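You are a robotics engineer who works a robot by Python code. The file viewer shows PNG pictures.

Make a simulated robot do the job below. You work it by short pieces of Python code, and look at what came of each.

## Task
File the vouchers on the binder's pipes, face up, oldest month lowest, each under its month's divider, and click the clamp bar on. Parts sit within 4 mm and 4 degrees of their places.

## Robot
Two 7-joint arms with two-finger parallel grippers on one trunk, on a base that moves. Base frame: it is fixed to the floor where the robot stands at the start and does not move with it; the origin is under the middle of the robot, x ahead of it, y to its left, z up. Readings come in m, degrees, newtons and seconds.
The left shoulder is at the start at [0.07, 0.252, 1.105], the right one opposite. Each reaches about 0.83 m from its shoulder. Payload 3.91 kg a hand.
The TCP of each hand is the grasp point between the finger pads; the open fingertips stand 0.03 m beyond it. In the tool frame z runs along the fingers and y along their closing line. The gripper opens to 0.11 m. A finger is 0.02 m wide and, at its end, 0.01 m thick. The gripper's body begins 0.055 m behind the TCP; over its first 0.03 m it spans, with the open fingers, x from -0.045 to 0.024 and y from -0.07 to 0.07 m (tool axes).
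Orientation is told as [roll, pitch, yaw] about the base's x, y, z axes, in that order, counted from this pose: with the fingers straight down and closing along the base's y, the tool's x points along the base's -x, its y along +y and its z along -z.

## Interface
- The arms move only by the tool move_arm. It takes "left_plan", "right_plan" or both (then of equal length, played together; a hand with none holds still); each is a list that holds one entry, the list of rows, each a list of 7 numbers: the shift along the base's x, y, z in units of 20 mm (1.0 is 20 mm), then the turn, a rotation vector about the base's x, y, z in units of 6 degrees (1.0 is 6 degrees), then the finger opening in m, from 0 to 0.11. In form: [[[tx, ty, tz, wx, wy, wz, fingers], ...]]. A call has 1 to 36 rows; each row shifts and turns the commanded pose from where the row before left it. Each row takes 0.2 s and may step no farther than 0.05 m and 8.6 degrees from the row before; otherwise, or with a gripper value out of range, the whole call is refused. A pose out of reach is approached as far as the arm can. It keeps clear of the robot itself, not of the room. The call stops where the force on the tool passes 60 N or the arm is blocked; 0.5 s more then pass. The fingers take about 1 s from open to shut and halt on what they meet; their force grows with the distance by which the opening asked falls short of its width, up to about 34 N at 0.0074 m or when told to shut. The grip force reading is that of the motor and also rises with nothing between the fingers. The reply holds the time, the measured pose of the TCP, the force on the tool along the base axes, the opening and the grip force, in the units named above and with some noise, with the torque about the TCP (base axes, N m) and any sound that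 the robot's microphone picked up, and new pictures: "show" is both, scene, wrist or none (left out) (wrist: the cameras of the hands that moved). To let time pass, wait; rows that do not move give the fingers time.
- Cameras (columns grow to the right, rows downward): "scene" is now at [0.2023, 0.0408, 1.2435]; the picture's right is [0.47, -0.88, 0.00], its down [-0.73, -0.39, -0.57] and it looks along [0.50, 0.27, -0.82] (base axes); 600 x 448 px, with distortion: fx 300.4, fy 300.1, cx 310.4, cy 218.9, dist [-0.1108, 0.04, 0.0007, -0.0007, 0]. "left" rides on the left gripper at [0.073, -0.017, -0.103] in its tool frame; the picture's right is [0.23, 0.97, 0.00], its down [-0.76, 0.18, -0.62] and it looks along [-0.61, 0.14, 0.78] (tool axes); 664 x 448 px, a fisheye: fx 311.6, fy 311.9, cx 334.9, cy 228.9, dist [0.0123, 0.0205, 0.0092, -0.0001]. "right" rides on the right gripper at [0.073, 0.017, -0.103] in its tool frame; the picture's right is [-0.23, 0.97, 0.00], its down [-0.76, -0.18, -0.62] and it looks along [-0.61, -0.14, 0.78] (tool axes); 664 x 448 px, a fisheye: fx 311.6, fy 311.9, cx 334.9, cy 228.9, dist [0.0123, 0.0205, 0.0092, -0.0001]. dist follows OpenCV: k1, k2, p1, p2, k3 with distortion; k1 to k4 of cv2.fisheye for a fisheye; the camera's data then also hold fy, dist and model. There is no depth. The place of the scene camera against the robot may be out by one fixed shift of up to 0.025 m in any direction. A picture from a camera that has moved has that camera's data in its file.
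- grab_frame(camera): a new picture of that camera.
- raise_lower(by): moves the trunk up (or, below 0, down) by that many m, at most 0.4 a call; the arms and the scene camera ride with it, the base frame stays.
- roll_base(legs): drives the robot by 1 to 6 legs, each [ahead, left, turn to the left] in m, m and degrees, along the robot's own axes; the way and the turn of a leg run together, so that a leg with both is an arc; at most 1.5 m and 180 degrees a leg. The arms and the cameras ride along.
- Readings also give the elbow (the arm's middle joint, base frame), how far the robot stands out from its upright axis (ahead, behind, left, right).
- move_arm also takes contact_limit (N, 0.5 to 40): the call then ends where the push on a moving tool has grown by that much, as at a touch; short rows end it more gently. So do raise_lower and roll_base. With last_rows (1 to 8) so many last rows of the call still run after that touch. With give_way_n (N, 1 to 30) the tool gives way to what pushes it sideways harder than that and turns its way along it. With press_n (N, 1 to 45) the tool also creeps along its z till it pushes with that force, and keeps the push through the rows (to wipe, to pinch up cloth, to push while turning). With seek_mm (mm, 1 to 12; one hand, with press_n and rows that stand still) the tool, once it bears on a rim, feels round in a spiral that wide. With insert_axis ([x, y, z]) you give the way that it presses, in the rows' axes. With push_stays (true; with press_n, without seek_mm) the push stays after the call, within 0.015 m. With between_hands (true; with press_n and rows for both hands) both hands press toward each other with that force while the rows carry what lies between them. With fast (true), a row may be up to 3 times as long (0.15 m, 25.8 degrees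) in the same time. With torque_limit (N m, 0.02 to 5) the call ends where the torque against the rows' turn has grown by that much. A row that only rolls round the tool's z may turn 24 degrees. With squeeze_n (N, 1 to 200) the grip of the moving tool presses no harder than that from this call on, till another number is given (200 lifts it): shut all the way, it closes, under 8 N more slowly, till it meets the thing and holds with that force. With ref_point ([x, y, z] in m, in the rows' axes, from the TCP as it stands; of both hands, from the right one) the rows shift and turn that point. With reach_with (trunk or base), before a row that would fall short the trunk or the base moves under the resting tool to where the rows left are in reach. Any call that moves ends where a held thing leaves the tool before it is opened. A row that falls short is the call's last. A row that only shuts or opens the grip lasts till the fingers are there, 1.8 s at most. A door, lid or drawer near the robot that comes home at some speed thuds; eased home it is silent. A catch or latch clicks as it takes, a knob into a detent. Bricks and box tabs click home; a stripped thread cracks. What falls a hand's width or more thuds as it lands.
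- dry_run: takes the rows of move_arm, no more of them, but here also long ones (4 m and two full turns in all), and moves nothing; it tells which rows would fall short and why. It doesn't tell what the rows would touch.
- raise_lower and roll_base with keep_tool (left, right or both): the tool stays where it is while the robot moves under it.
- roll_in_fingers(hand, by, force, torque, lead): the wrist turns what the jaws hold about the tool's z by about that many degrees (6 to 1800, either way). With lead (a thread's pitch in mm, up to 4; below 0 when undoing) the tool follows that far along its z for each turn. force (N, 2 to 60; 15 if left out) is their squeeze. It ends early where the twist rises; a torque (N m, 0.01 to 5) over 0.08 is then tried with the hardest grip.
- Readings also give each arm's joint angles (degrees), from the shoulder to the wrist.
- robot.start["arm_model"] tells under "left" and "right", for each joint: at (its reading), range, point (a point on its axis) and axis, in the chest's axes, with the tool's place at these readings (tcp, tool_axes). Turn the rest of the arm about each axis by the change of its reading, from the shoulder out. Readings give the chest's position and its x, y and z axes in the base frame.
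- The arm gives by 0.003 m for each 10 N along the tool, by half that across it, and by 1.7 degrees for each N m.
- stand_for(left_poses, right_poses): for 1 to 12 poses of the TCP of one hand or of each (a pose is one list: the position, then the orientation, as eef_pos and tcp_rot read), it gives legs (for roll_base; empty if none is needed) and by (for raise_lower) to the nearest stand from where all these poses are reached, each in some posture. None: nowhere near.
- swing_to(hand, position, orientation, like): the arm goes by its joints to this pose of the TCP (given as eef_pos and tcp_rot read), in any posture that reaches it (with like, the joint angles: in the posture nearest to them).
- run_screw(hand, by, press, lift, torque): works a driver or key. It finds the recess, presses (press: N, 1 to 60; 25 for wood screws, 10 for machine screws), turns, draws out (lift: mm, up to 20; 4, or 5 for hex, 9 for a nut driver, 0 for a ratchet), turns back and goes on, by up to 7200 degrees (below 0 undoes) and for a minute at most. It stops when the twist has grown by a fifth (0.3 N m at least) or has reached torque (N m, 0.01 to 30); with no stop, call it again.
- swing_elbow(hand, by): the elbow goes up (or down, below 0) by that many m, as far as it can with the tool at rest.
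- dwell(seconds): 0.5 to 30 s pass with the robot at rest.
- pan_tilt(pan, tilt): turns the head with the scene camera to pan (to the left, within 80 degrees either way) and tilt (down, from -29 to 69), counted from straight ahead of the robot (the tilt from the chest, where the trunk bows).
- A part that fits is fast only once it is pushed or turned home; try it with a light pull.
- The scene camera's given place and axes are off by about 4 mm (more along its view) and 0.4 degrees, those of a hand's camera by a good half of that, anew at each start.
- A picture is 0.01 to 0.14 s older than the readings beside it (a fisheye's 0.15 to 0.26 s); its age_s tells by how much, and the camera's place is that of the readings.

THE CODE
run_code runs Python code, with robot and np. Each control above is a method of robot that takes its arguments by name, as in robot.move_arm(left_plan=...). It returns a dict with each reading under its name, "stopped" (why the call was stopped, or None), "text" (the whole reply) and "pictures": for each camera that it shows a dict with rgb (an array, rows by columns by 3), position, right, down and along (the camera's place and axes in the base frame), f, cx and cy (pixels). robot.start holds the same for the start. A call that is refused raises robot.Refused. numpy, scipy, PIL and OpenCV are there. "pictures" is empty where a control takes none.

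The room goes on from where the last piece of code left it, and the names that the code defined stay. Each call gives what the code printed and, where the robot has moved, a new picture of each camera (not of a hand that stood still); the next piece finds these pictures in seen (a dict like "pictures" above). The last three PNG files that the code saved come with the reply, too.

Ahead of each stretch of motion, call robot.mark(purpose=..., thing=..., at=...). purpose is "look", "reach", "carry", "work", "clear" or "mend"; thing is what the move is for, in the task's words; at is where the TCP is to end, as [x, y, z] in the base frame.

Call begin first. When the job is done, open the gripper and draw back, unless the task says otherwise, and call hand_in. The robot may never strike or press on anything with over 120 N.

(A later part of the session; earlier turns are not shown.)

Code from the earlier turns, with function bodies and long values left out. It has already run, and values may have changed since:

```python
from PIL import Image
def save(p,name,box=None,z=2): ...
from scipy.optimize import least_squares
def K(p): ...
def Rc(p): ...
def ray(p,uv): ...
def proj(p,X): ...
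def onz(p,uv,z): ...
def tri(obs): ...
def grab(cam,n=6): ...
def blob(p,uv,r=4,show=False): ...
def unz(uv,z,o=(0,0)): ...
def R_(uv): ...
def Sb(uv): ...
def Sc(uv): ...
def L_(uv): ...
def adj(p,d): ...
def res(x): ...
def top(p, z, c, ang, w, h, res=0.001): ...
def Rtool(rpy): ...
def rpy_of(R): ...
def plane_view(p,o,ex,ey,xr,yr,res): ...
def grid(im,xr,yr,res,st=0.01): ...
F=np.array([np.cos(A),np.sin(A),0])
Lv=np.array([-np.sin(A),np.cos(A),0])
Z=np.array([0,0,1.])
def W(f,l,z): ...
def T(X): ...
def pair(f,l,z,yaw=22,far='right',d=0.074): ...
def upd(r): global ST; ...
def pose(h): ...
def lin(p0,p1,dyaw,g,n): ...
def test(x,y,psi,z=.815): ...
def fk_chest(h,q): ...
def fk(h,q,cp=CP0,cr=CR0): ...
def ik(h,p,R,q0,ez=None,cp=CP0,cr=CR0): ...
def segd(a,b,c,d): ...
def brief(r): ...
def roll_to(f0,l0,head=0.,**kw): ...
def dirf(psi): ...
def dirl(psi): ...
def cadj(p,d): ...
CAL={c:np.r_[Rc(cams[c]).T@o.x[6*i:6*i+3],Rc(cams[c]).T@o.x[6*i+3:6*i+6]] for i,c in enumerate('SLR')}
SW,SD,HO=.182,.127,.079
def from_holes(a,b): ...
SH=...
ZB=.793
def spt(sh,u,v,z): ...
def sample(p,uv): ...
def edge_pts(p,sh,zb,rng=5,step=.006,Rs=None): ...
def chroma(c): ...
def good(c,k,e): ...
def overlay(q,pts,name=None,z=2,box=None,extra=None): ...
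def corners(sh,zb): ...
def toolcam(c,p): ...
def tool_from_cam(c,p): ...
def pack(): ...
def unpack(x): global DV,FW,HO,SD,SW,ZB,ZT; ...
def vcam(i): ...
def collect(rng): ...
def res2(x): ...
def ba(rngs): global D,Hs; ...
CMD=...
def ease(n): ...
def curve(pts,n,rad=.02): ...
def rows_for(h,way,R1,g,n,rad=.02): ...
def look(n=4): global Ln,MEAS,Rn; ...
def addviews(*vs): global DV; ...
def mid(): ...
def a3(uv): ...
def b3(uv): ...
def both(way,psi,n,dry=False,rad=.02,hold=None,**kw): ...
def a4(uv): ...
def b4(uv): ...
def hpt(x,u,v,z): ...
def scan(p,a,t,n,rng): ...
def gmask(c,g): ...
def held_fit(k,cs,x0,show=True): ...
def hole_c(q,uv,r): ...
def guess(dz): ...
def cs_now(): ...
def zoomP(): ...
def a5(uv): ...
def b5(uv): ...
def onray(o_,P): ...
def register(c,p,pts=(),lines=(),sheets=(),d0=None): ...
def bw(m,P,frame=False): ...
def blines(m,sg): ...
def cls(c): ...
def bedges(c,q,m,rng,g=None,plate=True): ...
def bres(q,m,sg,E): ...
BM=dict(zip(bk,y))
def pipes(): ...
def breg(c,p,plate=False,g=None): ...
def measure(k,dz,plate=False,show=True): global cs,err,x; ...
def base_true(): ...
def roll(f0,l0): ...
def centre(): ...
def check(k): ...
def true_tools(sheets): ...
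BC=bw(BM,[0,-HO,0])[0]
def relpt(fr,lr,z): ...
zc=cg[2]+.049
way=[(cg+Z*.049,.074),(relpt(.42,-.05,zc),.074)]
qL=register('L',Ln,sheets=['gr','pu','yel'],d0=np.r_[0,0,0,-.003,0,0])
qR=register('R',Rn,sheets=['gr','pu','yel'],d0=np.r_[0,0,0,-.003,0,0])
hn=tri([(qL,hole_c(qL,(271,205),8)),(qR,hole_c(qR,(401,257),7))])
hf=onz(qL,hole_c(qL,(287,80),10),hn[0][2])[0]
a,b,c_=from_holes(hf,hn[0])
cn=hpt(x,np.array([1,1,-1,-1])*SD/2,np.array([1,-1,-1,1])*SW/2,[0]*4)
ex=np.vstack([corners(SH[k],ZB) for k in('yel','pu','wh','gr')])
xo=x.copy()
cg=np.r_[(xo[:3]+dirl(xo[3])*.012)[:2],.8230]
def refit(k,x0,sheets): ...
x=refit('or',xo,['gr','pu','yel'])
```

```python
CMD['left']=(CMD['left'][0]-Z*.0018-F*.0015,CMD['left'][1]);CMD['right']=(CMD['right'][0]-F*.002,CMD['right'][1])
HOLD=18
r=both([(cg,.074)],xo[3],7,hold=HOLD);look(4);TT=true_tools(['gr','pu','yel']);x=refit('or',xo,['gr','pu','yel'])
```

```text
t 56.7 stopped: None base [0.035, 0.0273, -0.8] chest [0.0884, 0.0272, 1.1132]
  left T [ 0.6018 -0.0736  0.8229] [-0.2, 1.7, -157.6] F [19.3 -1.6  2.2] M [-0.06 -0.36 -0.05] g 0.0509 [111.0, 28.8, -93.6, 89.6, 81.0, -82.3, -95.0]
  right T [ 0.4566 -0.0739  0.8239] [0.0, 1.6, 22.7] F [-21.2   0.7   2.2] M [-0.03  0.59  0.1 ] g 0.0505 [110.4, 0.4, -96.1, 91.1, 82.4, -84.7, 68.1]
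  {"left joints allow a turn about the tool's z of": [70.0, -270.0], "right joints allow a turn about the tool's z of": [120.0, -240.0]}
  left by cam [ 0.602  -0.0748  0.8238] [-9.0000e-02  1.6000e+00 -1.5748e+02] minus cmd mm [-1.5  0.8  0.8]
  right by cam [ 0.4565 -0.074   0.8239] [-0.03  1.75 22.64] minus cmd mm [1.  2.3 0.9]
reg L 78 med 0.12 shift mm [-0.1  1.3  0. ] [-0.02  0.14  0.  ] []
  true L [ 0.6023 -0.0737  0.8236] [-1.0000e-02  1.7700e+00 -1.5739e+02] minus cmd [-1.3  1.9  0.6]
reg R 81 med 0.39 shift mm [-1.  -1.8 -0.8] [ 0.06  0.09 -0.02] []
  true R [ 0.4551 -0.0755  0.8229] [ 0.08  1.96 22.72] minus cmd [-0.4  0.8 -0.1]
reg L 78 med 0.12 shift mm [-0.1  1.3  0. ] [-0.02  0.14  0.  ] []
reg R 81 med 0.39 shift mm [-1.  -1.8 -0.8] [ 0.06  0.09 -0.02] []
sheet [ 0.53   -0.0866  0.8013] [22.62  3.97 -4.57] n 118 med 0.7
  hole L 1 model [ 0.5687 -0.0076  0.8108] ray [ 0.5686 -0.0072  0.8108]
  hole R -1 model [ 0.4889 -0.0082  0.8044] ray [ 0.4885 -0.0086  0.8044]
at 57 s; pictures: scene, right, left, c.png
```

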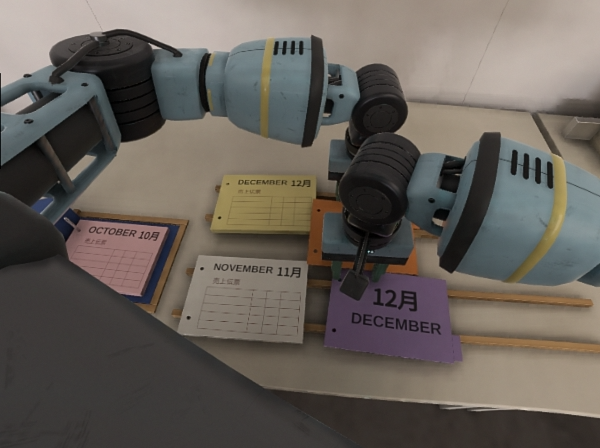

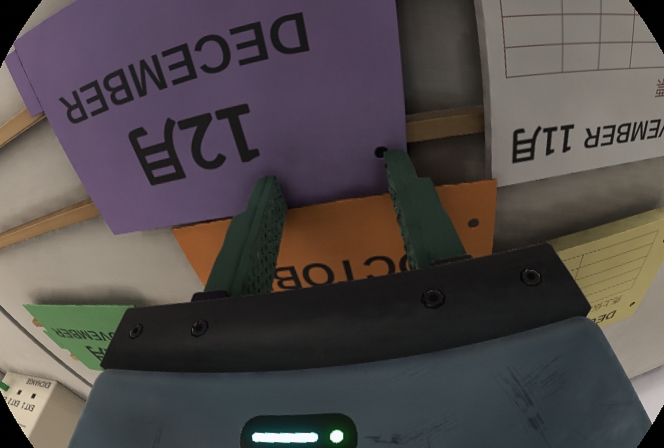

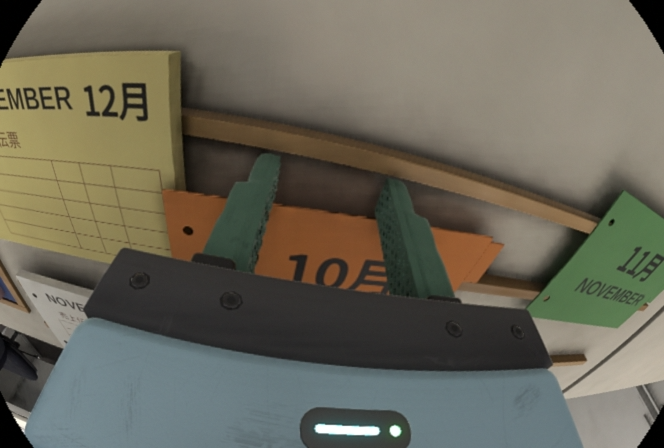

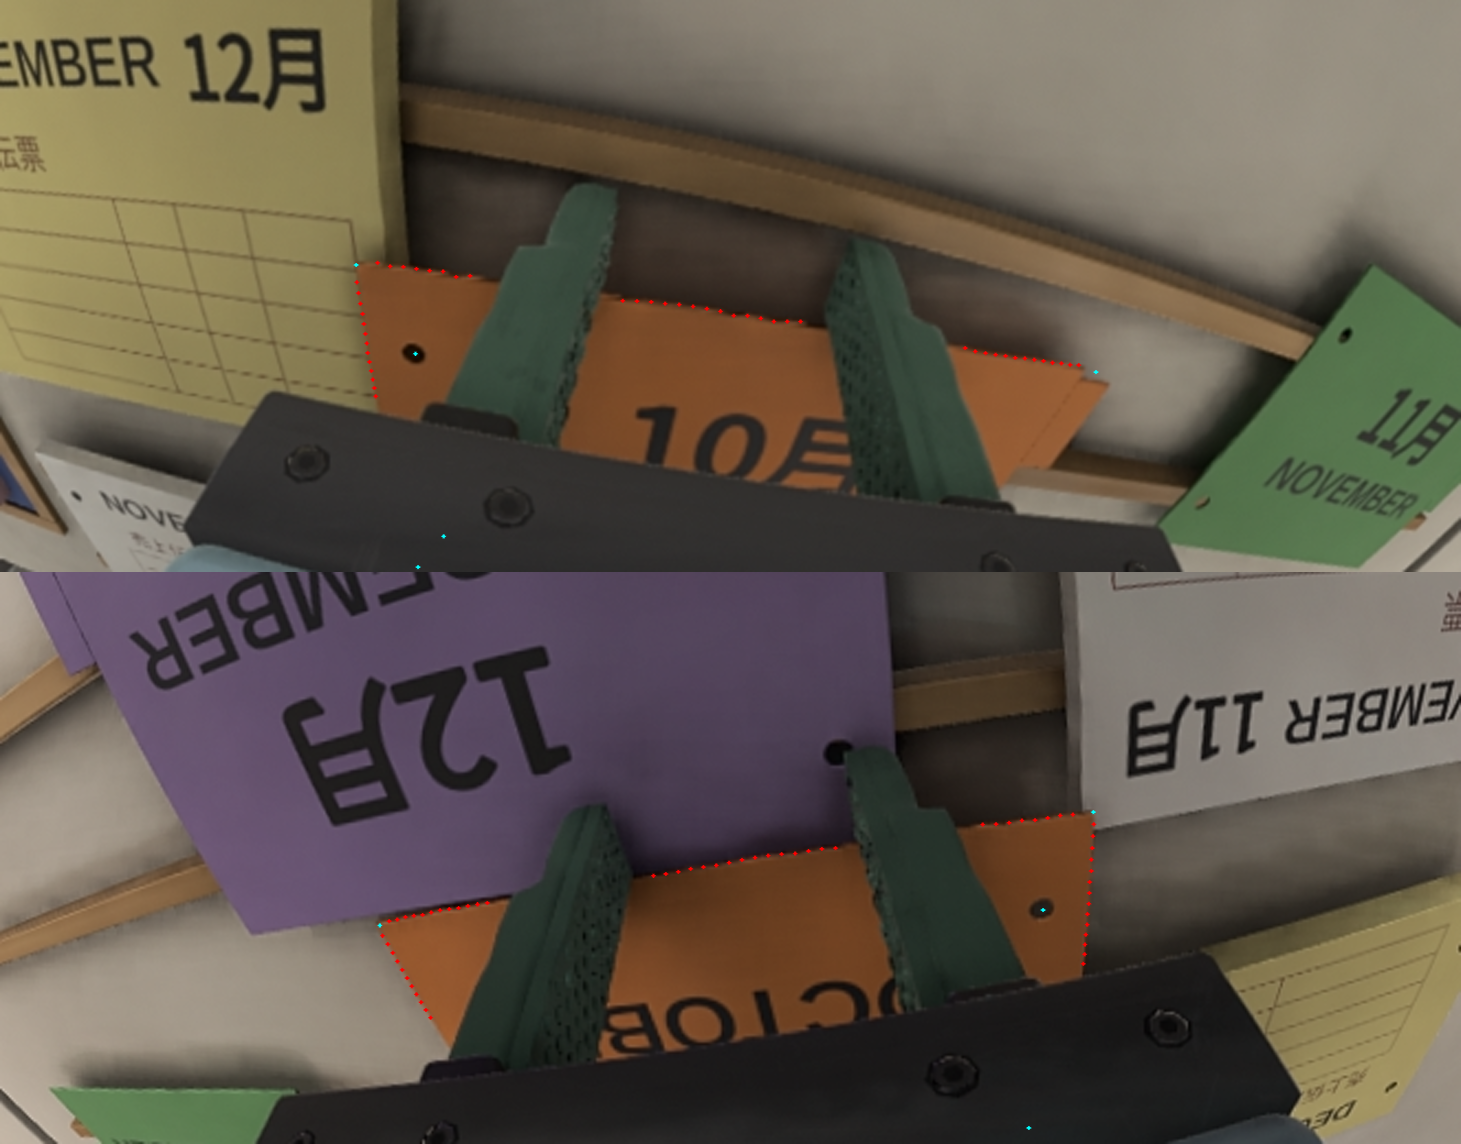

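```python
def in_fingers():
    ims=[]
    for c,p in(('L',Ln),('R',Rn)):
        q=cadj(toolcam(c,p),CAL[c]);a=((-.11,.11),(0.,.04),.00015)
        im=plane_view(q,[-.0096,0,0],[0,-1 if c=='L' else 1,0],[0,0,1],*a)
        ims.append(grid(np.clip(im*1.8,0,255).astype(np.uint8),*a,st=.005))
    Image.fromarray(np.vstack(ims)).save('a.png')
in_fingers();save(np.clip(Rn['rgb']*2.,0,255).astype(np.uint8),'b.png',(160,130,460,280),5)
```

```text
at 57 s; pictures: a.png, b.png
```

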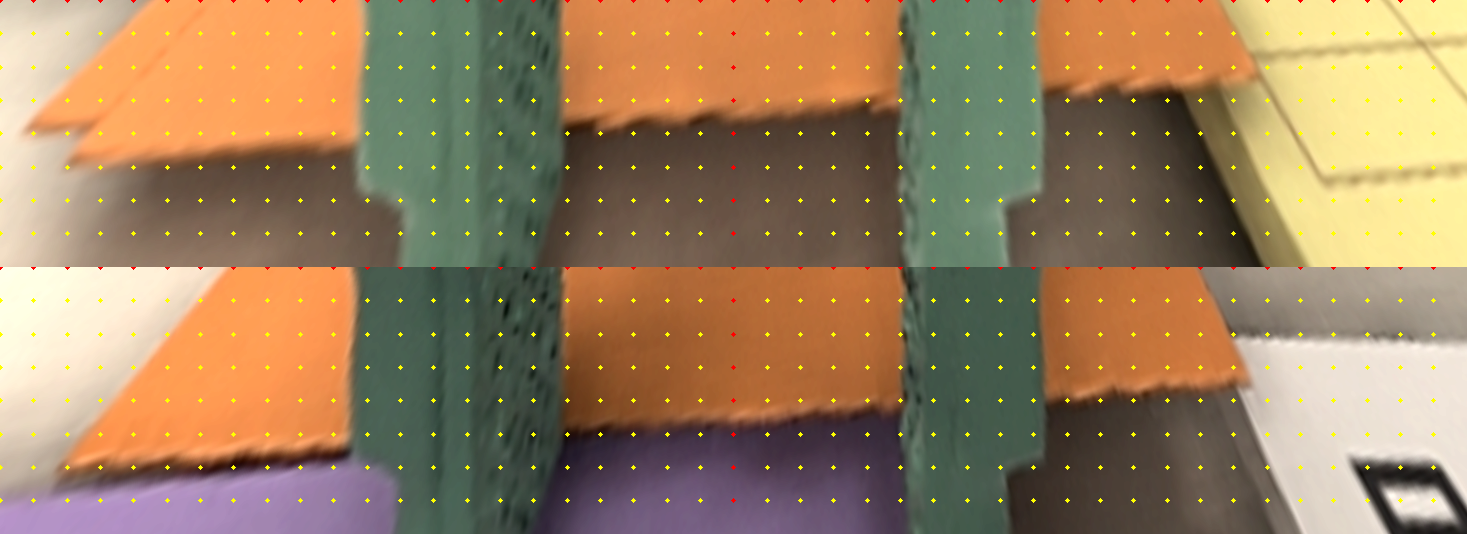

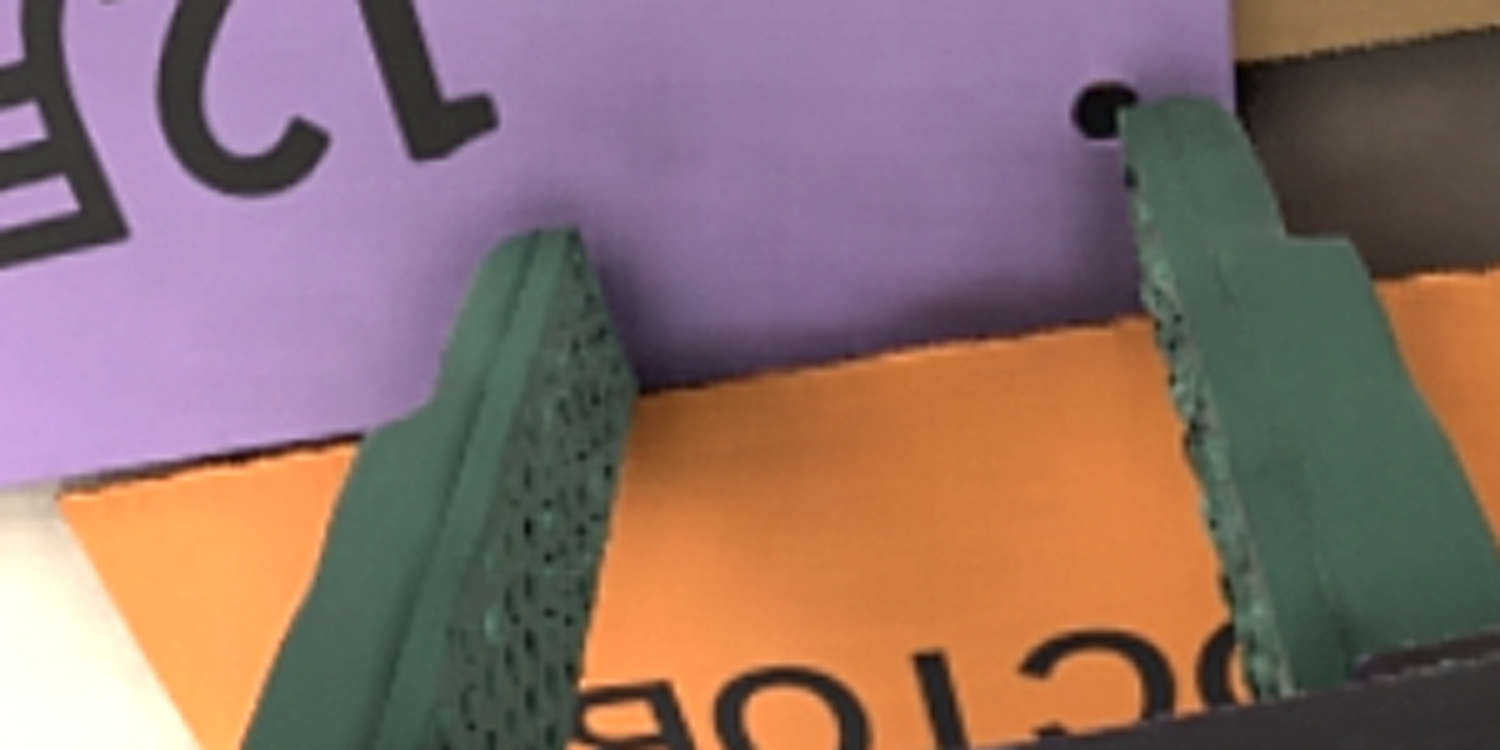

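```python
c2=W(.583,-.097,cg[2]+.001)
robot.mark(purpose='mend',thing='October divider',at=list(map(float,c2+dirf(xo[3])*.074)))
r=both([(cg+Z*.008,.074),(c2+Z*.007,.074),(c2,.074)],xo[3],10,hold=HOLD,rad=.005);look(3);in_fingers()
TT=true_tools(['gr','pu','yel'])
```

```text
t 59.2 stopped: None base [0.035, 0.0273, -0.8] chest [0.0885, 0.0275, 1.1132]
  left T [ 0.6563 -0.0948  0.8243] [0.2, 1.4, -157.5] F [17.5  1.8  2.3] M [-0.3  -0.33 -0.05] g 0.0509 [110.7, 22.6, -91.6, 72.7, 82.3, -82.2, -105.9]
  right T [ 0.5106 -0.095   0.8248] [-0.2, 1.5, 22.6] F [-18.8   2.4   2.9] M [-0.11  0.47  0.08] g 0.0506 [110.3, -1.5, -94.4, 78.5, 82.9, -85.0, 57.4]
  {"left joints allow a turn about the tool's z of": [60.0, -280.0], "right joints allow a turn about the tool's z of": [130.0, -230.0]}
  left by cam [ 0.6578 -0.095   0.8248] [   0.27    1.48 -157.39] minus cmd mm [0.8 1.6 0.8]
  right by cam [ 0.5102 -0.0942  0.8242] [-0.07  1.36 22.53] minus cmd mm [1.2 3.2 0.2]
reg L 81 med 0.15 shift mm [-1.3  0.2  0.8] [-0.09  0.04 -0.16] []
  true L [ 0.6566 -0.0948  0.8256] [   0.19    1.54 -157.24] minus cmd [-0.4  1.8  1.6]
reg R 92 med 0.61 shift mm [  0.1 -10.9  -5.5] [-1.1   0.38  0.14] []
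  true R [ 0.5121 -0.1046  0.8199] [ 0.09  0.36 22.65] minus cmd [ 3.1 -7.3 -4.1]
at 59 s; pictures: scene, right, left, a.png
```

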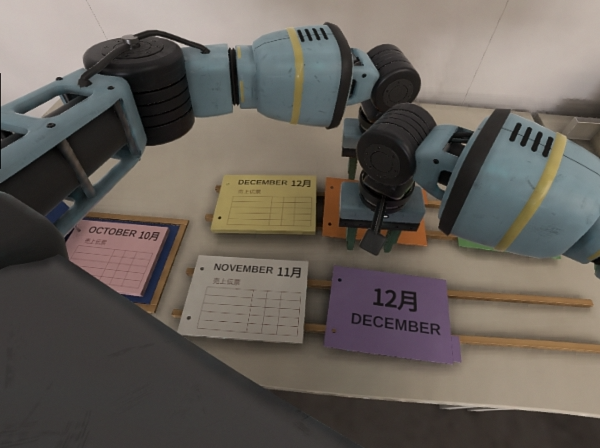

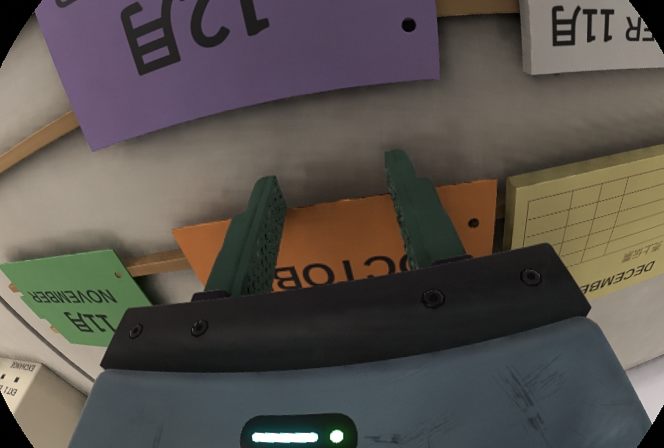

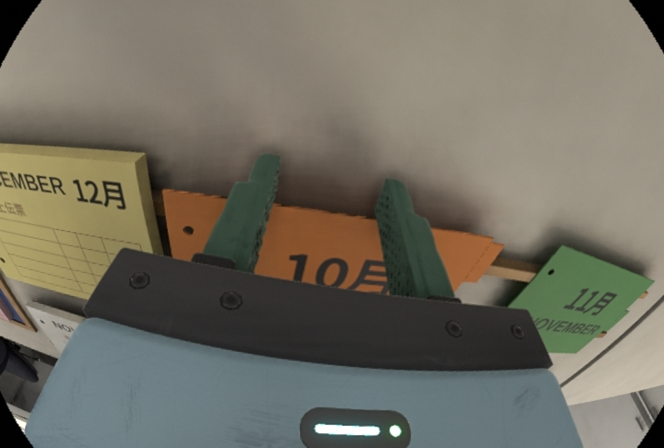

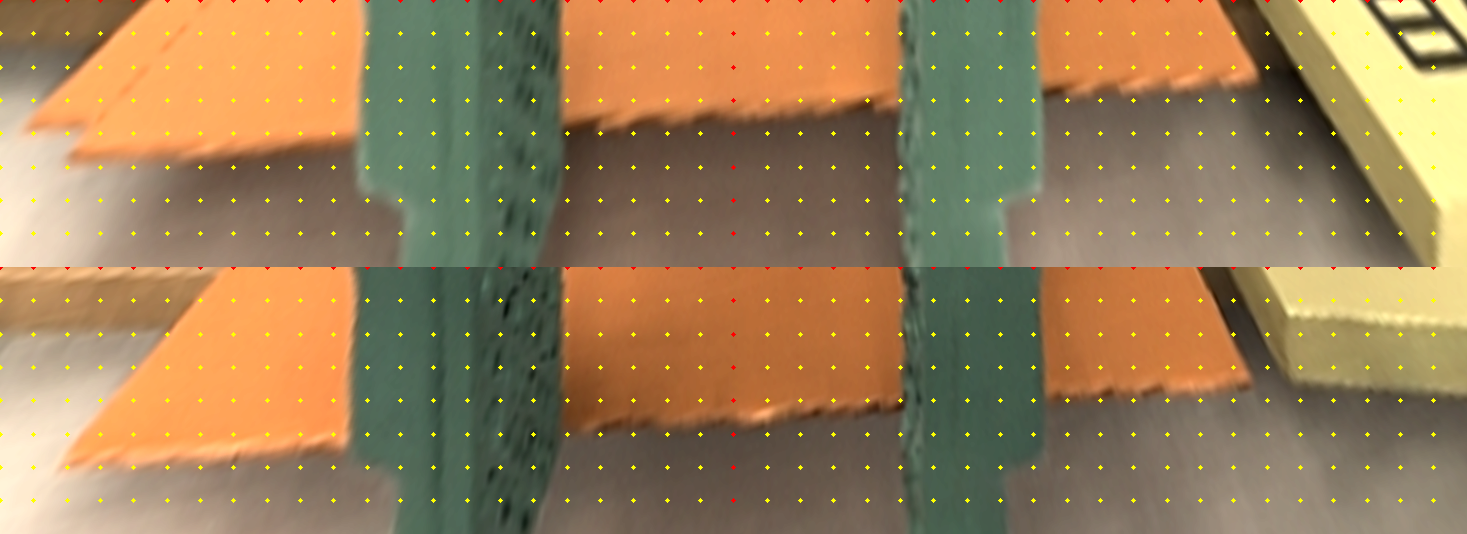

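```python
G=.06;cg=W(.583,-.1095,.8148)
r=both([(c2,.081),(cg,.081)],xo[3],4,rad=.003);look(3)
SH['or'][:3]=[*W(.5838,-.1076,0)[:2],22.3]
def sheet2d(k,views):
    for rng in(9,5,3):
        E=[]
        for c,q in views:
            ee=[e for e in edge_pts(q,SH[k],ZB,rng,.004) if good(c,k,e) and not(k in('or','pu','gr') and e['ax']==1 and e['sg']==-1 and abs(e['w']-{'or':.042,'gr':0,'pu':-.042}[k])<.028)]
            if ee: E.append((q,*[np.array([e[n] for e in ee]) for n in('ax','sg','w','top','uv','n')]))
        def f(y): return np.concatenate([((proj(q,spt(y,np.where(ax==0,sg*SD/2,w),np.where(ax==0,w,sg*SW/2),ZB+tp*SH[k][3]))-uv)*n).sum(1) for q,ax,sg,w,tp,uv,n in E])
        oo=least_squares(f,SH[k][:3].copy(),loss='soft_l1',f_scale=.5,x_scale=[.001,.001,1]);SH[k]=np.r_[oo.x,SH[k][3]]
    print(k,T([*SH[k][:2],0]).round(4),SH[k][2].round(2),len(oo.fun),np.median(abs(oo.fun)).round(2))
Sn=grab('scene');qS=register('S',Sn,sheets=['yel']);sheet2d('pu',[('S',qS)])
TT=true_tools(['gr','pu','yel'])
def qH(sheets): return [(c,register(c,p,sheets=sheets,d0=np.r_[0,0,0,-.003,0,0])) for c,p in(('L',Ln),('R',Rn))]
sheet2d('or',[('S',qS)]+qH(['gr','pu','yel']));in_fingers()
```

```text
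t 60.4 stopped: None base [0.035, 0.0273, -0.8] chest [0.0885, 0.0273, 1.1132]
  left T [ 0.6574 -0.1066  0.8131] [-0.2, 0.2, -157.8] F [2.3 0.6 0.5] M [-0.01 -0.02 -0.03] g 0.0606 [109.6, 19.4, -91.5, 67.6, 82.9, -82.3, -108.2]
  right T [ 0.5087 -0.1081  0.8143] [-0.1, -0.1, 22.1] F [-1.2  1.2  1.3] M [0.05 0.04 0.08] g 0.0596 [109.6, 1.0, -95.0, 81.0, 80.9, -83.5, 58.0]
  {"left joints allow a turn about the tool's z of": [60.0, -280.0], "right joints allow a turn about the tool's z of": [130.0, -230.0]}
  left by cam [ 0.6582 -0.1074  0.8137] [-3.4000e-01  1.1000e-01 -1.5789e+02] minus cmd mm [-5.8  1.7 -1.1]
  right by cam [ 0.5094 -0.1087  0.815 ] [-2.000e-02 -1.700e-01  2.216e+01] minus cmd mm [7.4 1.2 0.2]
reg S 64 med 0.11 shift mm [-0.3 -0.1  0.1] [-0.01  0.01  0.06] []
pu [ 0.4002 -0.1263  0.    ] 18.3 73 0.17
reg L 71 med 0.31 shift mm [-1.4  0.6 -0.4] [-0.1   0.16 -0.04] []
  true L [ 0.6571 -0.1071  0.8131] [  -0.26    0.2  -157.76] minus cmd [-6.9  2.  -1.7]
reg R 87 med 0.23 shift mm [-1.2  1.4  2.1] [ 0.13 -0.06 -0.07] []
  true R [ 0.5076 -0.1073  0.8168] [-0.04  0.14 22.18] minus cmd [5.6 2.6 2. ]
reg L 71 med 0.31 shift mm [-1.4  0.6 -0.4] [-0.1   0.16 -0.04] []
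reg R 87 med 0.23 shift mm [-1.2  1.4  2.1] [ 0.13 -0.06 -0.07] []
or [ 0.5825 -0.1189  0.    ] 21.9 47 0.15
at 60 s; pictures: scene, right, left, a.png
```

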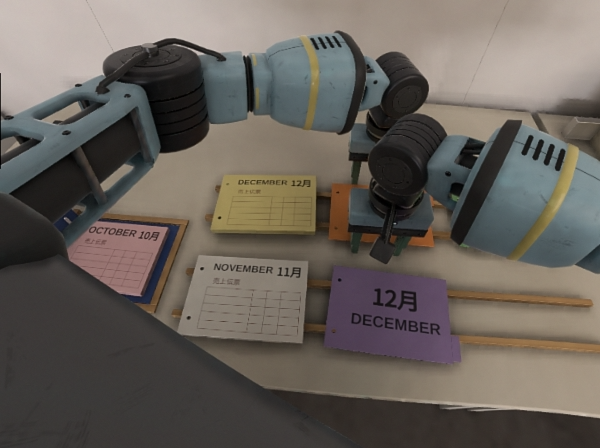

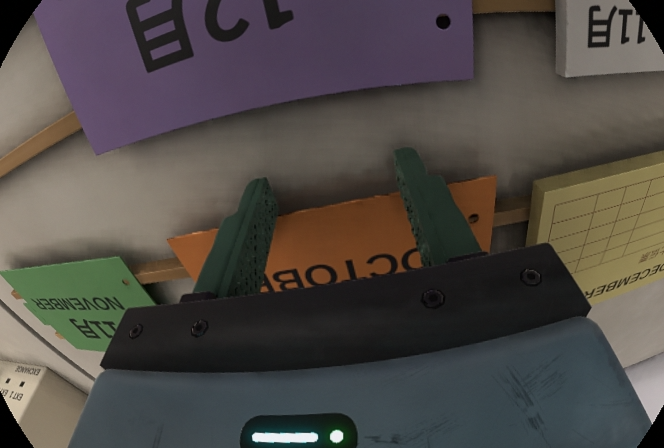

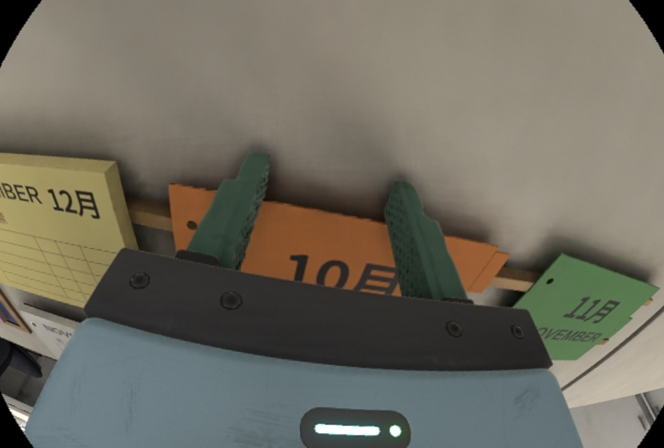

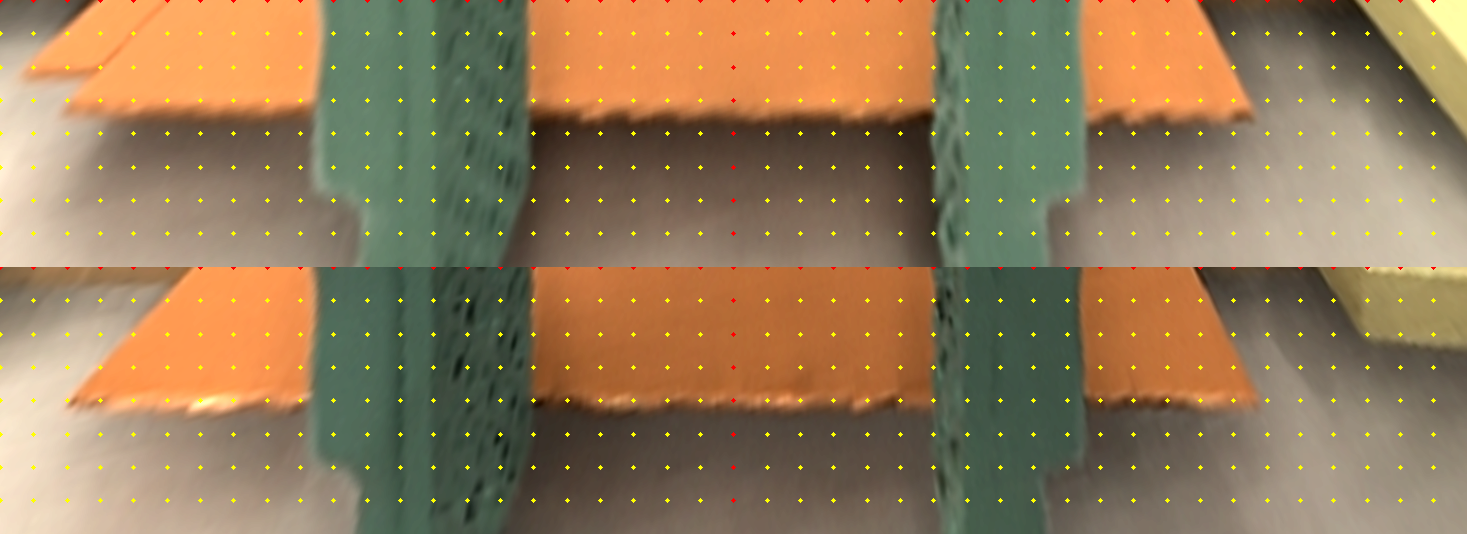

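```python
def rebase(c,psi,d=.074):
    for h,sg in(('left',1),('right',-1)): CMD[h]=(np.array(c)+sg*d*dirf(psi),Rtool([0,0,psi-180*(sg>0)]))
rebase(cg,xo[3]);G=.048
r=both([(cg,.074)],xo[3],6,hold=HOLD)
assert abs(T(r['left_contact_force'])[0])>12
robot.mark(purpose='carry',thing='October divider',at=list(map(float,BC+F*.074+Z*.828)))
zc=cg[2]+.049
r=both([(cg+Z*.035,.074),(relpt(.42,-.05,zc),.074)],BM['psi'],20,hold=HOLD,rad=.018);look(2);in_fingers()
```

```text
t 62.1 stopped: None base [0.035, 0.0272, -0.8] chest [0.0886, 0.0271, 1.1132]
  left T [ 0.6561 -0.1087  0.8153] [0.1, 1.4, -156.9] F [19.2 -6.1  1.2] M [-0.06 -0.36  0.39] g 0.0492 [109.8, 19.9, -91.5, 69.3, 81.9, -81.9, -105.9]
  right T [ 0.5096 -0.1063  0.8146] [0.4, 1.2, 23.3] F [-17.8   4.7   3.4] M [0.08 0.39 0.41] g 0.0485 [109.3, 0.3, -94.7, 79.4, 82.0, -83.9, 56.0]
  {'left_mean force': [14.24, 0.47, 0.67], 'right_mean force': [-14.48, -1.38, 2.14], "left joints allow a turn about the tool's z of": [60.0, -280.0], "right joints allow a turn about the tool's z of": [120.0, -220.0]}
t 66.6 stopped: None base [0.035, 0.0273, -0.8] chest [0.0888, 0.0272, 1.1131]
  left T [ 0.5375 -0.0383  0.863 ] [0.2, 1.3, -157.4] F [17.8 -6.1  0. ] M [-0.06 -0.42  0.37] g 0.0491 [110.8, 36.8, -88.3, 109.7, 81.0, -89.0, -83.7]
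  right T [ 0.3916 -0.034   0.864 ] [0.3, 1.2, 22.4] F [-17.7   5.8  -0.5] M [0.06 0.42 0.35] g 0.0485 [110.4, -1.8, -91.4, 104.1, 82.2, -91.0, 82.6]
  {"left joints allow a turn about the tool's z of": [80.0, -260.0], "right joints allow a turn about the tool's z of": [90.0, -250.0]}
  left by cam [ 0.5363 -0.0383  0.8645] [   0.31    1.2  -157.46] minus cmd mm [-2.   0.1  0.7]
  right by cam [ 0.3902 -0.0348  0.8621] [ 0.26  1.16 22.62] minus cmd mm [-0.2  2.7 -1.7]
at 67 s; pictures: scene, right, left, a.png
```

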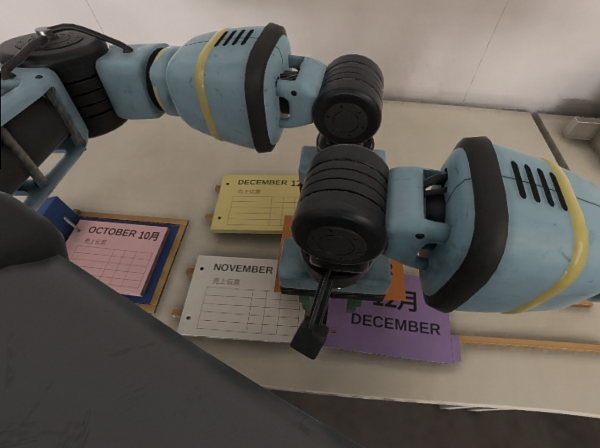

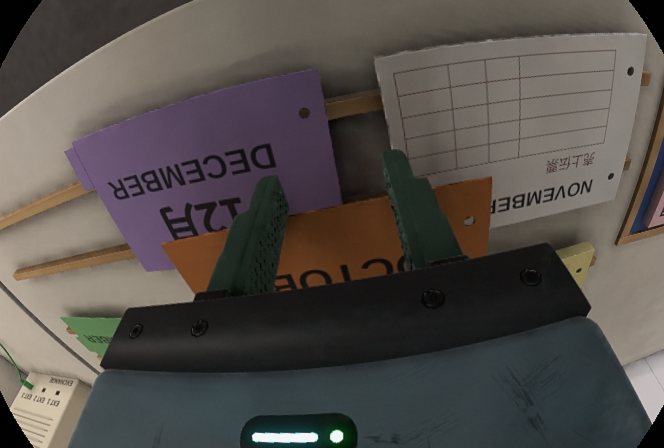

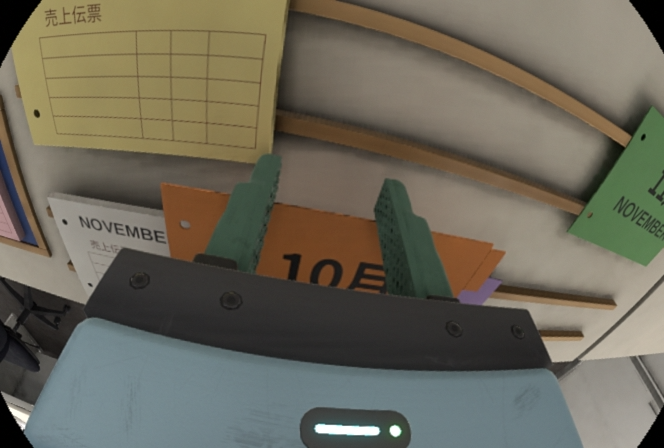

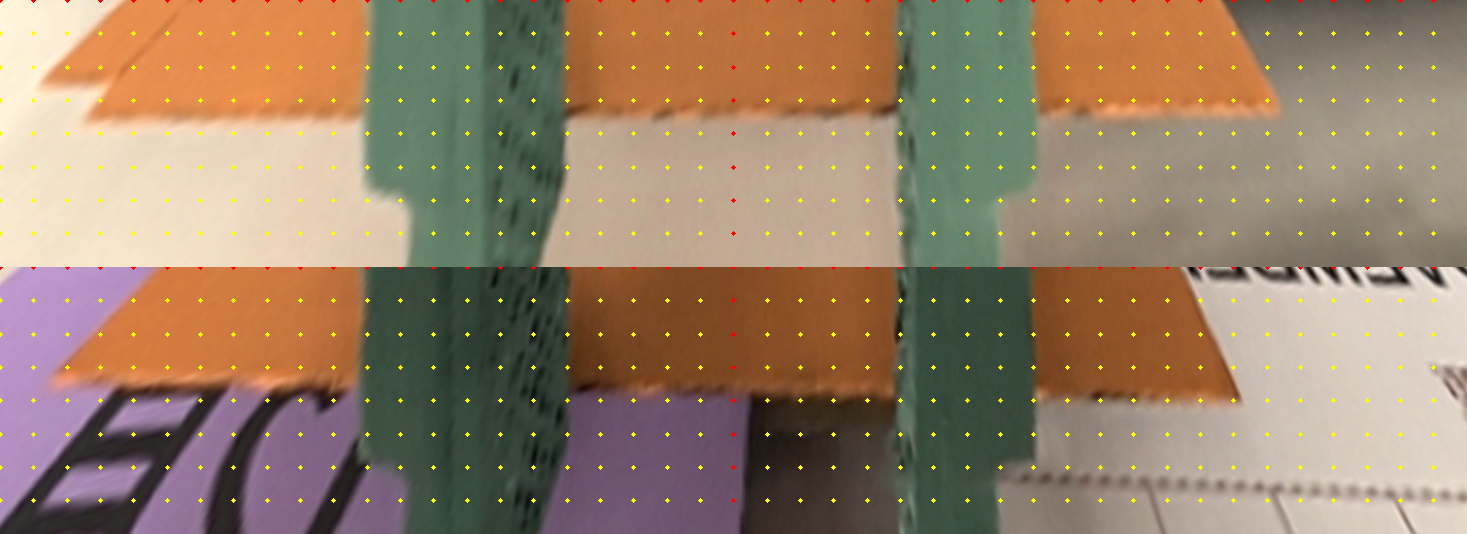

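```python
r=roll(.035,.345);measure('or',.0185)
```

```text
t 69.9 stopped: None base [-0.0928, 0.3288, -0.9] chest [-0.0443, 0.3259, 1.1146]
  left T [0.5258 0.2865 0.8636] [0.2, 1.3, -157.4] F [17.2 -4.6  1. ] M [-0.1  -0.38  0.26] g 0.0491 [110.8, 36.8, -88.3, 109.7, 81.0, -88.9, -83.8]
  right T [0.3793 0.2925 0.8627] [0.2, 1.3, 22.5] F [-18.2   4.6  -1. ] M [0.14 0.4  0.32] g 0.0485 [110.3, -1.8, -91.4, 104.0, 82.2, -91.1, 82.6]
base [0.0331 0.3389 0.    ] -0.77
  left by cam [0.5268 0.288  0.8649] [   0.24    1.19 -157.51] minus cmd mm [-1.6  0.6  1.1]
  right by cam [0.3797 0.2908 0.8622] [ 0.39  1.34 22.49] minus cmd mm [-0.6  2.2 -1.6]
  reg L 126 med 0.19 shift mm [ 0.9  0.6 -0.6] [-0.21  0.08  0.  ]
  reg R 107 med 0.15 shift mm [ 0.1  2.6 -0.3] [-0.14  0.04 -0.03]
sheet [0.4542 0.28   0.844 ] [ 2.272e+01 -1.000e-02 -2.650e+00] n 114 med 0.5
  hole L 1 model [0.4931 0.3595 0.8467] ray [0.4933 0.3588 0.8467]
  hole R -1 model [0.4132 0.3585 0.843 ] ray [0.4128 0.3583 0.843 ]
  hole bottoms minus pipe tips mm [[-2.2, -70.7, 10.3], [-2.1, -72.2, 6.6]] yaw err 1.04
at 70 s; pictures: scene, right, left, c.png
```

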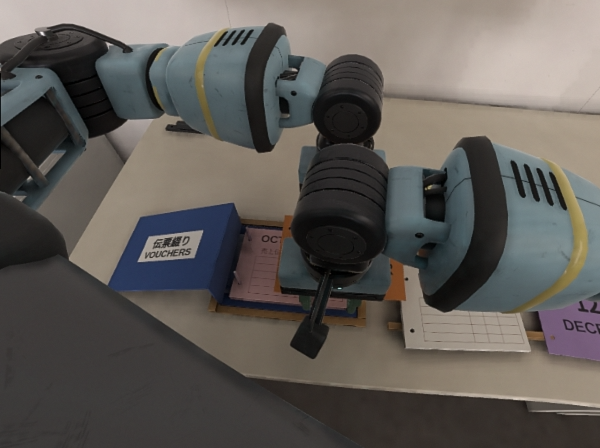

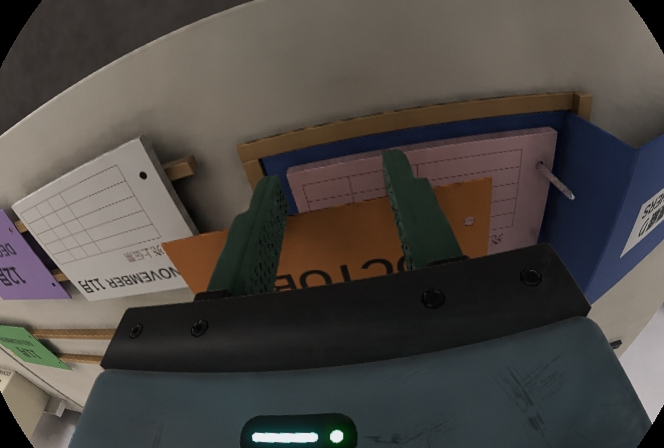

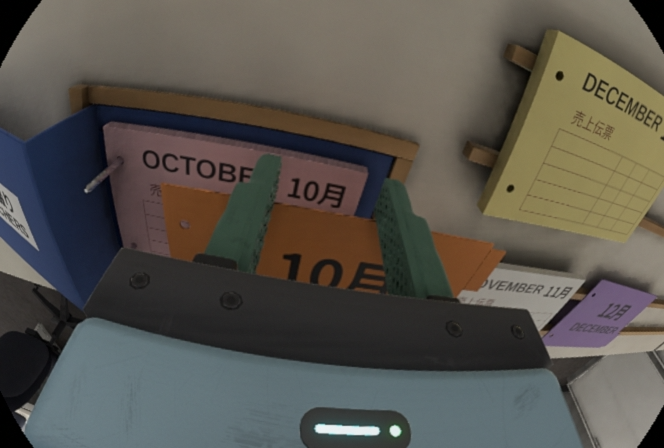

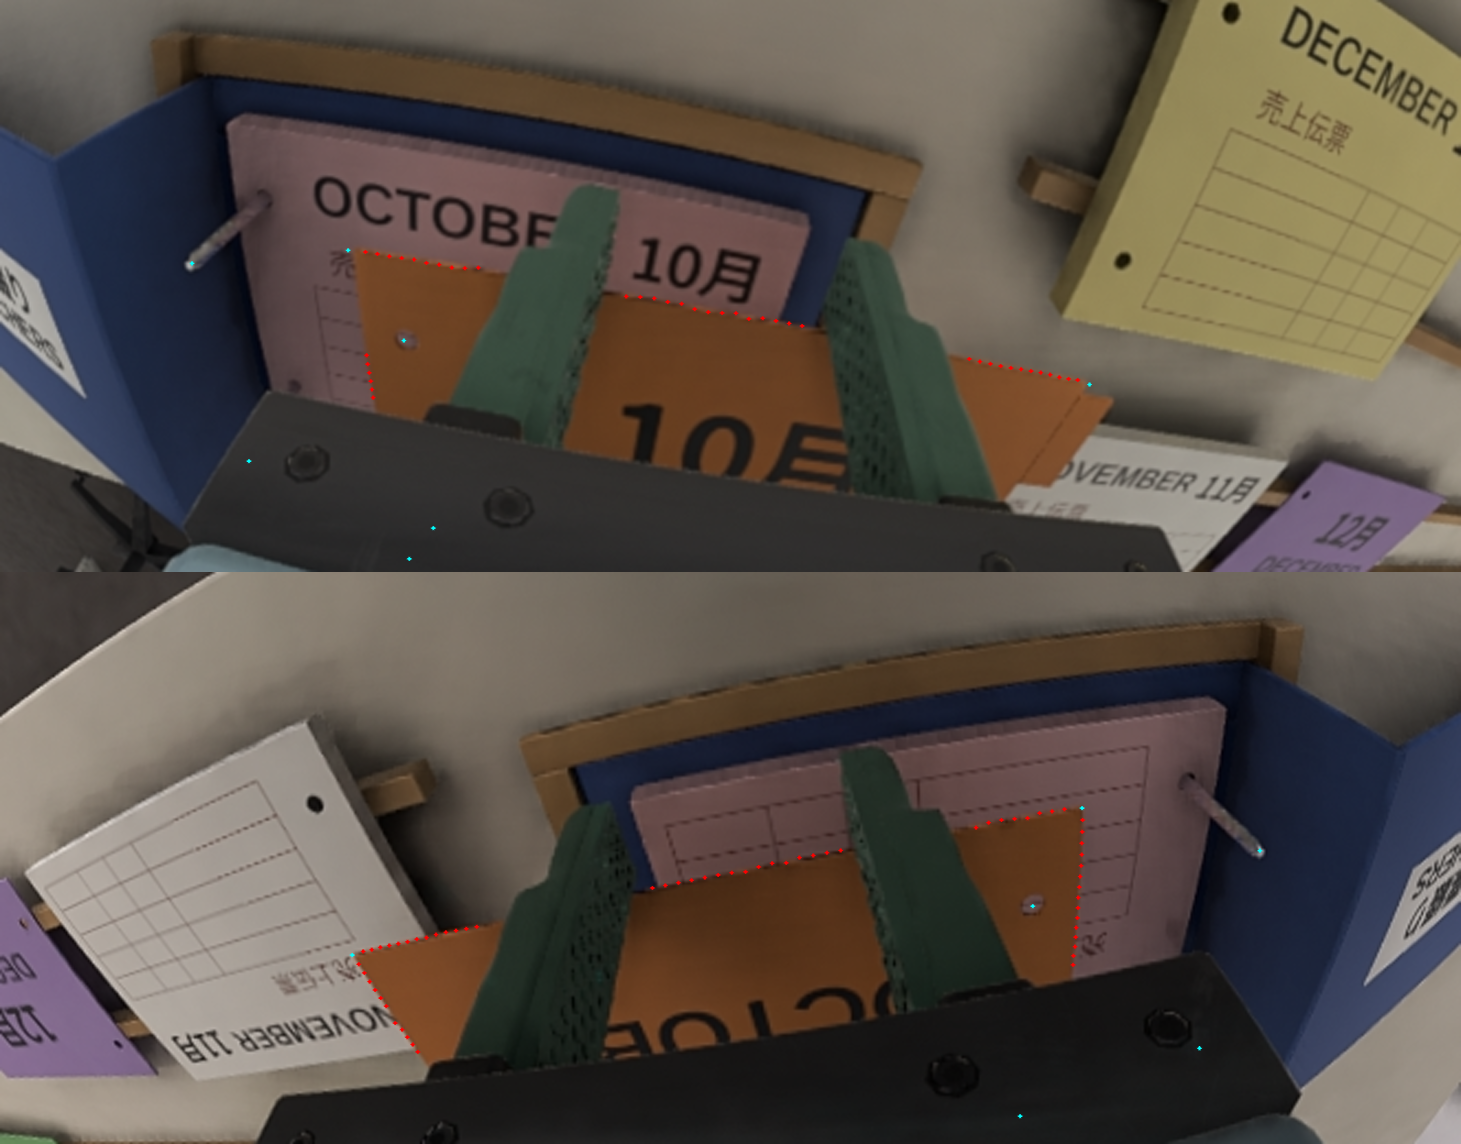

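```python
def cpsi(): return rpy_of(CMD['right'][1])[2]
def adjust(shear=0.,level=0.):
    # the next move takes the far hand by +shear along l and +level up, the near hand the other way
    for h,sg in(('left',1),('right',-1)): CMD[h]=(CMD[h][0]-sg*(Lv*shear+Z*level),CMD[h][1])
adjust(-.0014,-.0018)
r=both([(centre()+W(.001,.0714,-.002),.074)],cpsi(),8,hold=HOLD);measure('or',.0185)
```

```text
t 72.0 stopped: None base [-0.0929, 0.3292, -0.9] chest [-0.0439, 0.3263, 1.114]
  left T [0.5279 0.3597 0.8593] [0.2, 1.4, -157.7] F [18.4 -2.2 -1.3] M [-0.16 -0.36  0.08] g 0.0491 [109.2, 49.3, -87.8, 118.3, 80.2, -88.1, -87.9]
  right T [0.3806 0.3652 0.8631] [0.4, 1.2, 22.2] F [-18.3   1.9  -0.7] M [0.19 0.39 0.13] g 0.0485 [109.2, -14.0, -91.2, 93.8, 81.5, -91.8, 84.9]
  {"left joints allow a turn about the tool's z of": [80.0, -260.0], "right joints allow a turn about the tool's z of": [90.0, -250.0]}
  left by cam [0.5283 0.3599 0.8607] [   0.16    1.3  -157.79] minus cmd mm [-1.   1.  -1.1]
  right by cam [0.3817 0.3649 0.8632] [ 0.19  1.26 22.21] minus cmd mm [0.3 5.  1.4]
  reg L 221 med 0.16 shift mm [ 0.3 -0.8 -1.2] [-0.34  0.05 -0.01]
  reg R 227 med 0.13 shift mm [-1.3 -1.3 -0.2] [-0.1   0.06  0.15]
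sheet [0.454  0.3619 0.842 ] [22.1  -0.17  1.05] n 71 med 0.33
  hole L 1 model [0.4939 0.4409 0.8419] ray [0.4947 0.4408 0.8419]
  hole R -1 model [0.4139 0.4408 0.8434] ray [0.4143 0.4409 0.8434]
  hole bottoms minus pipe tips mm [[-1.5, 10.8, 5.5], [-1.5, 10.2, 6.9]] yaw err 0.43
at 72 s; pictures: scene, right, left, c.png
```

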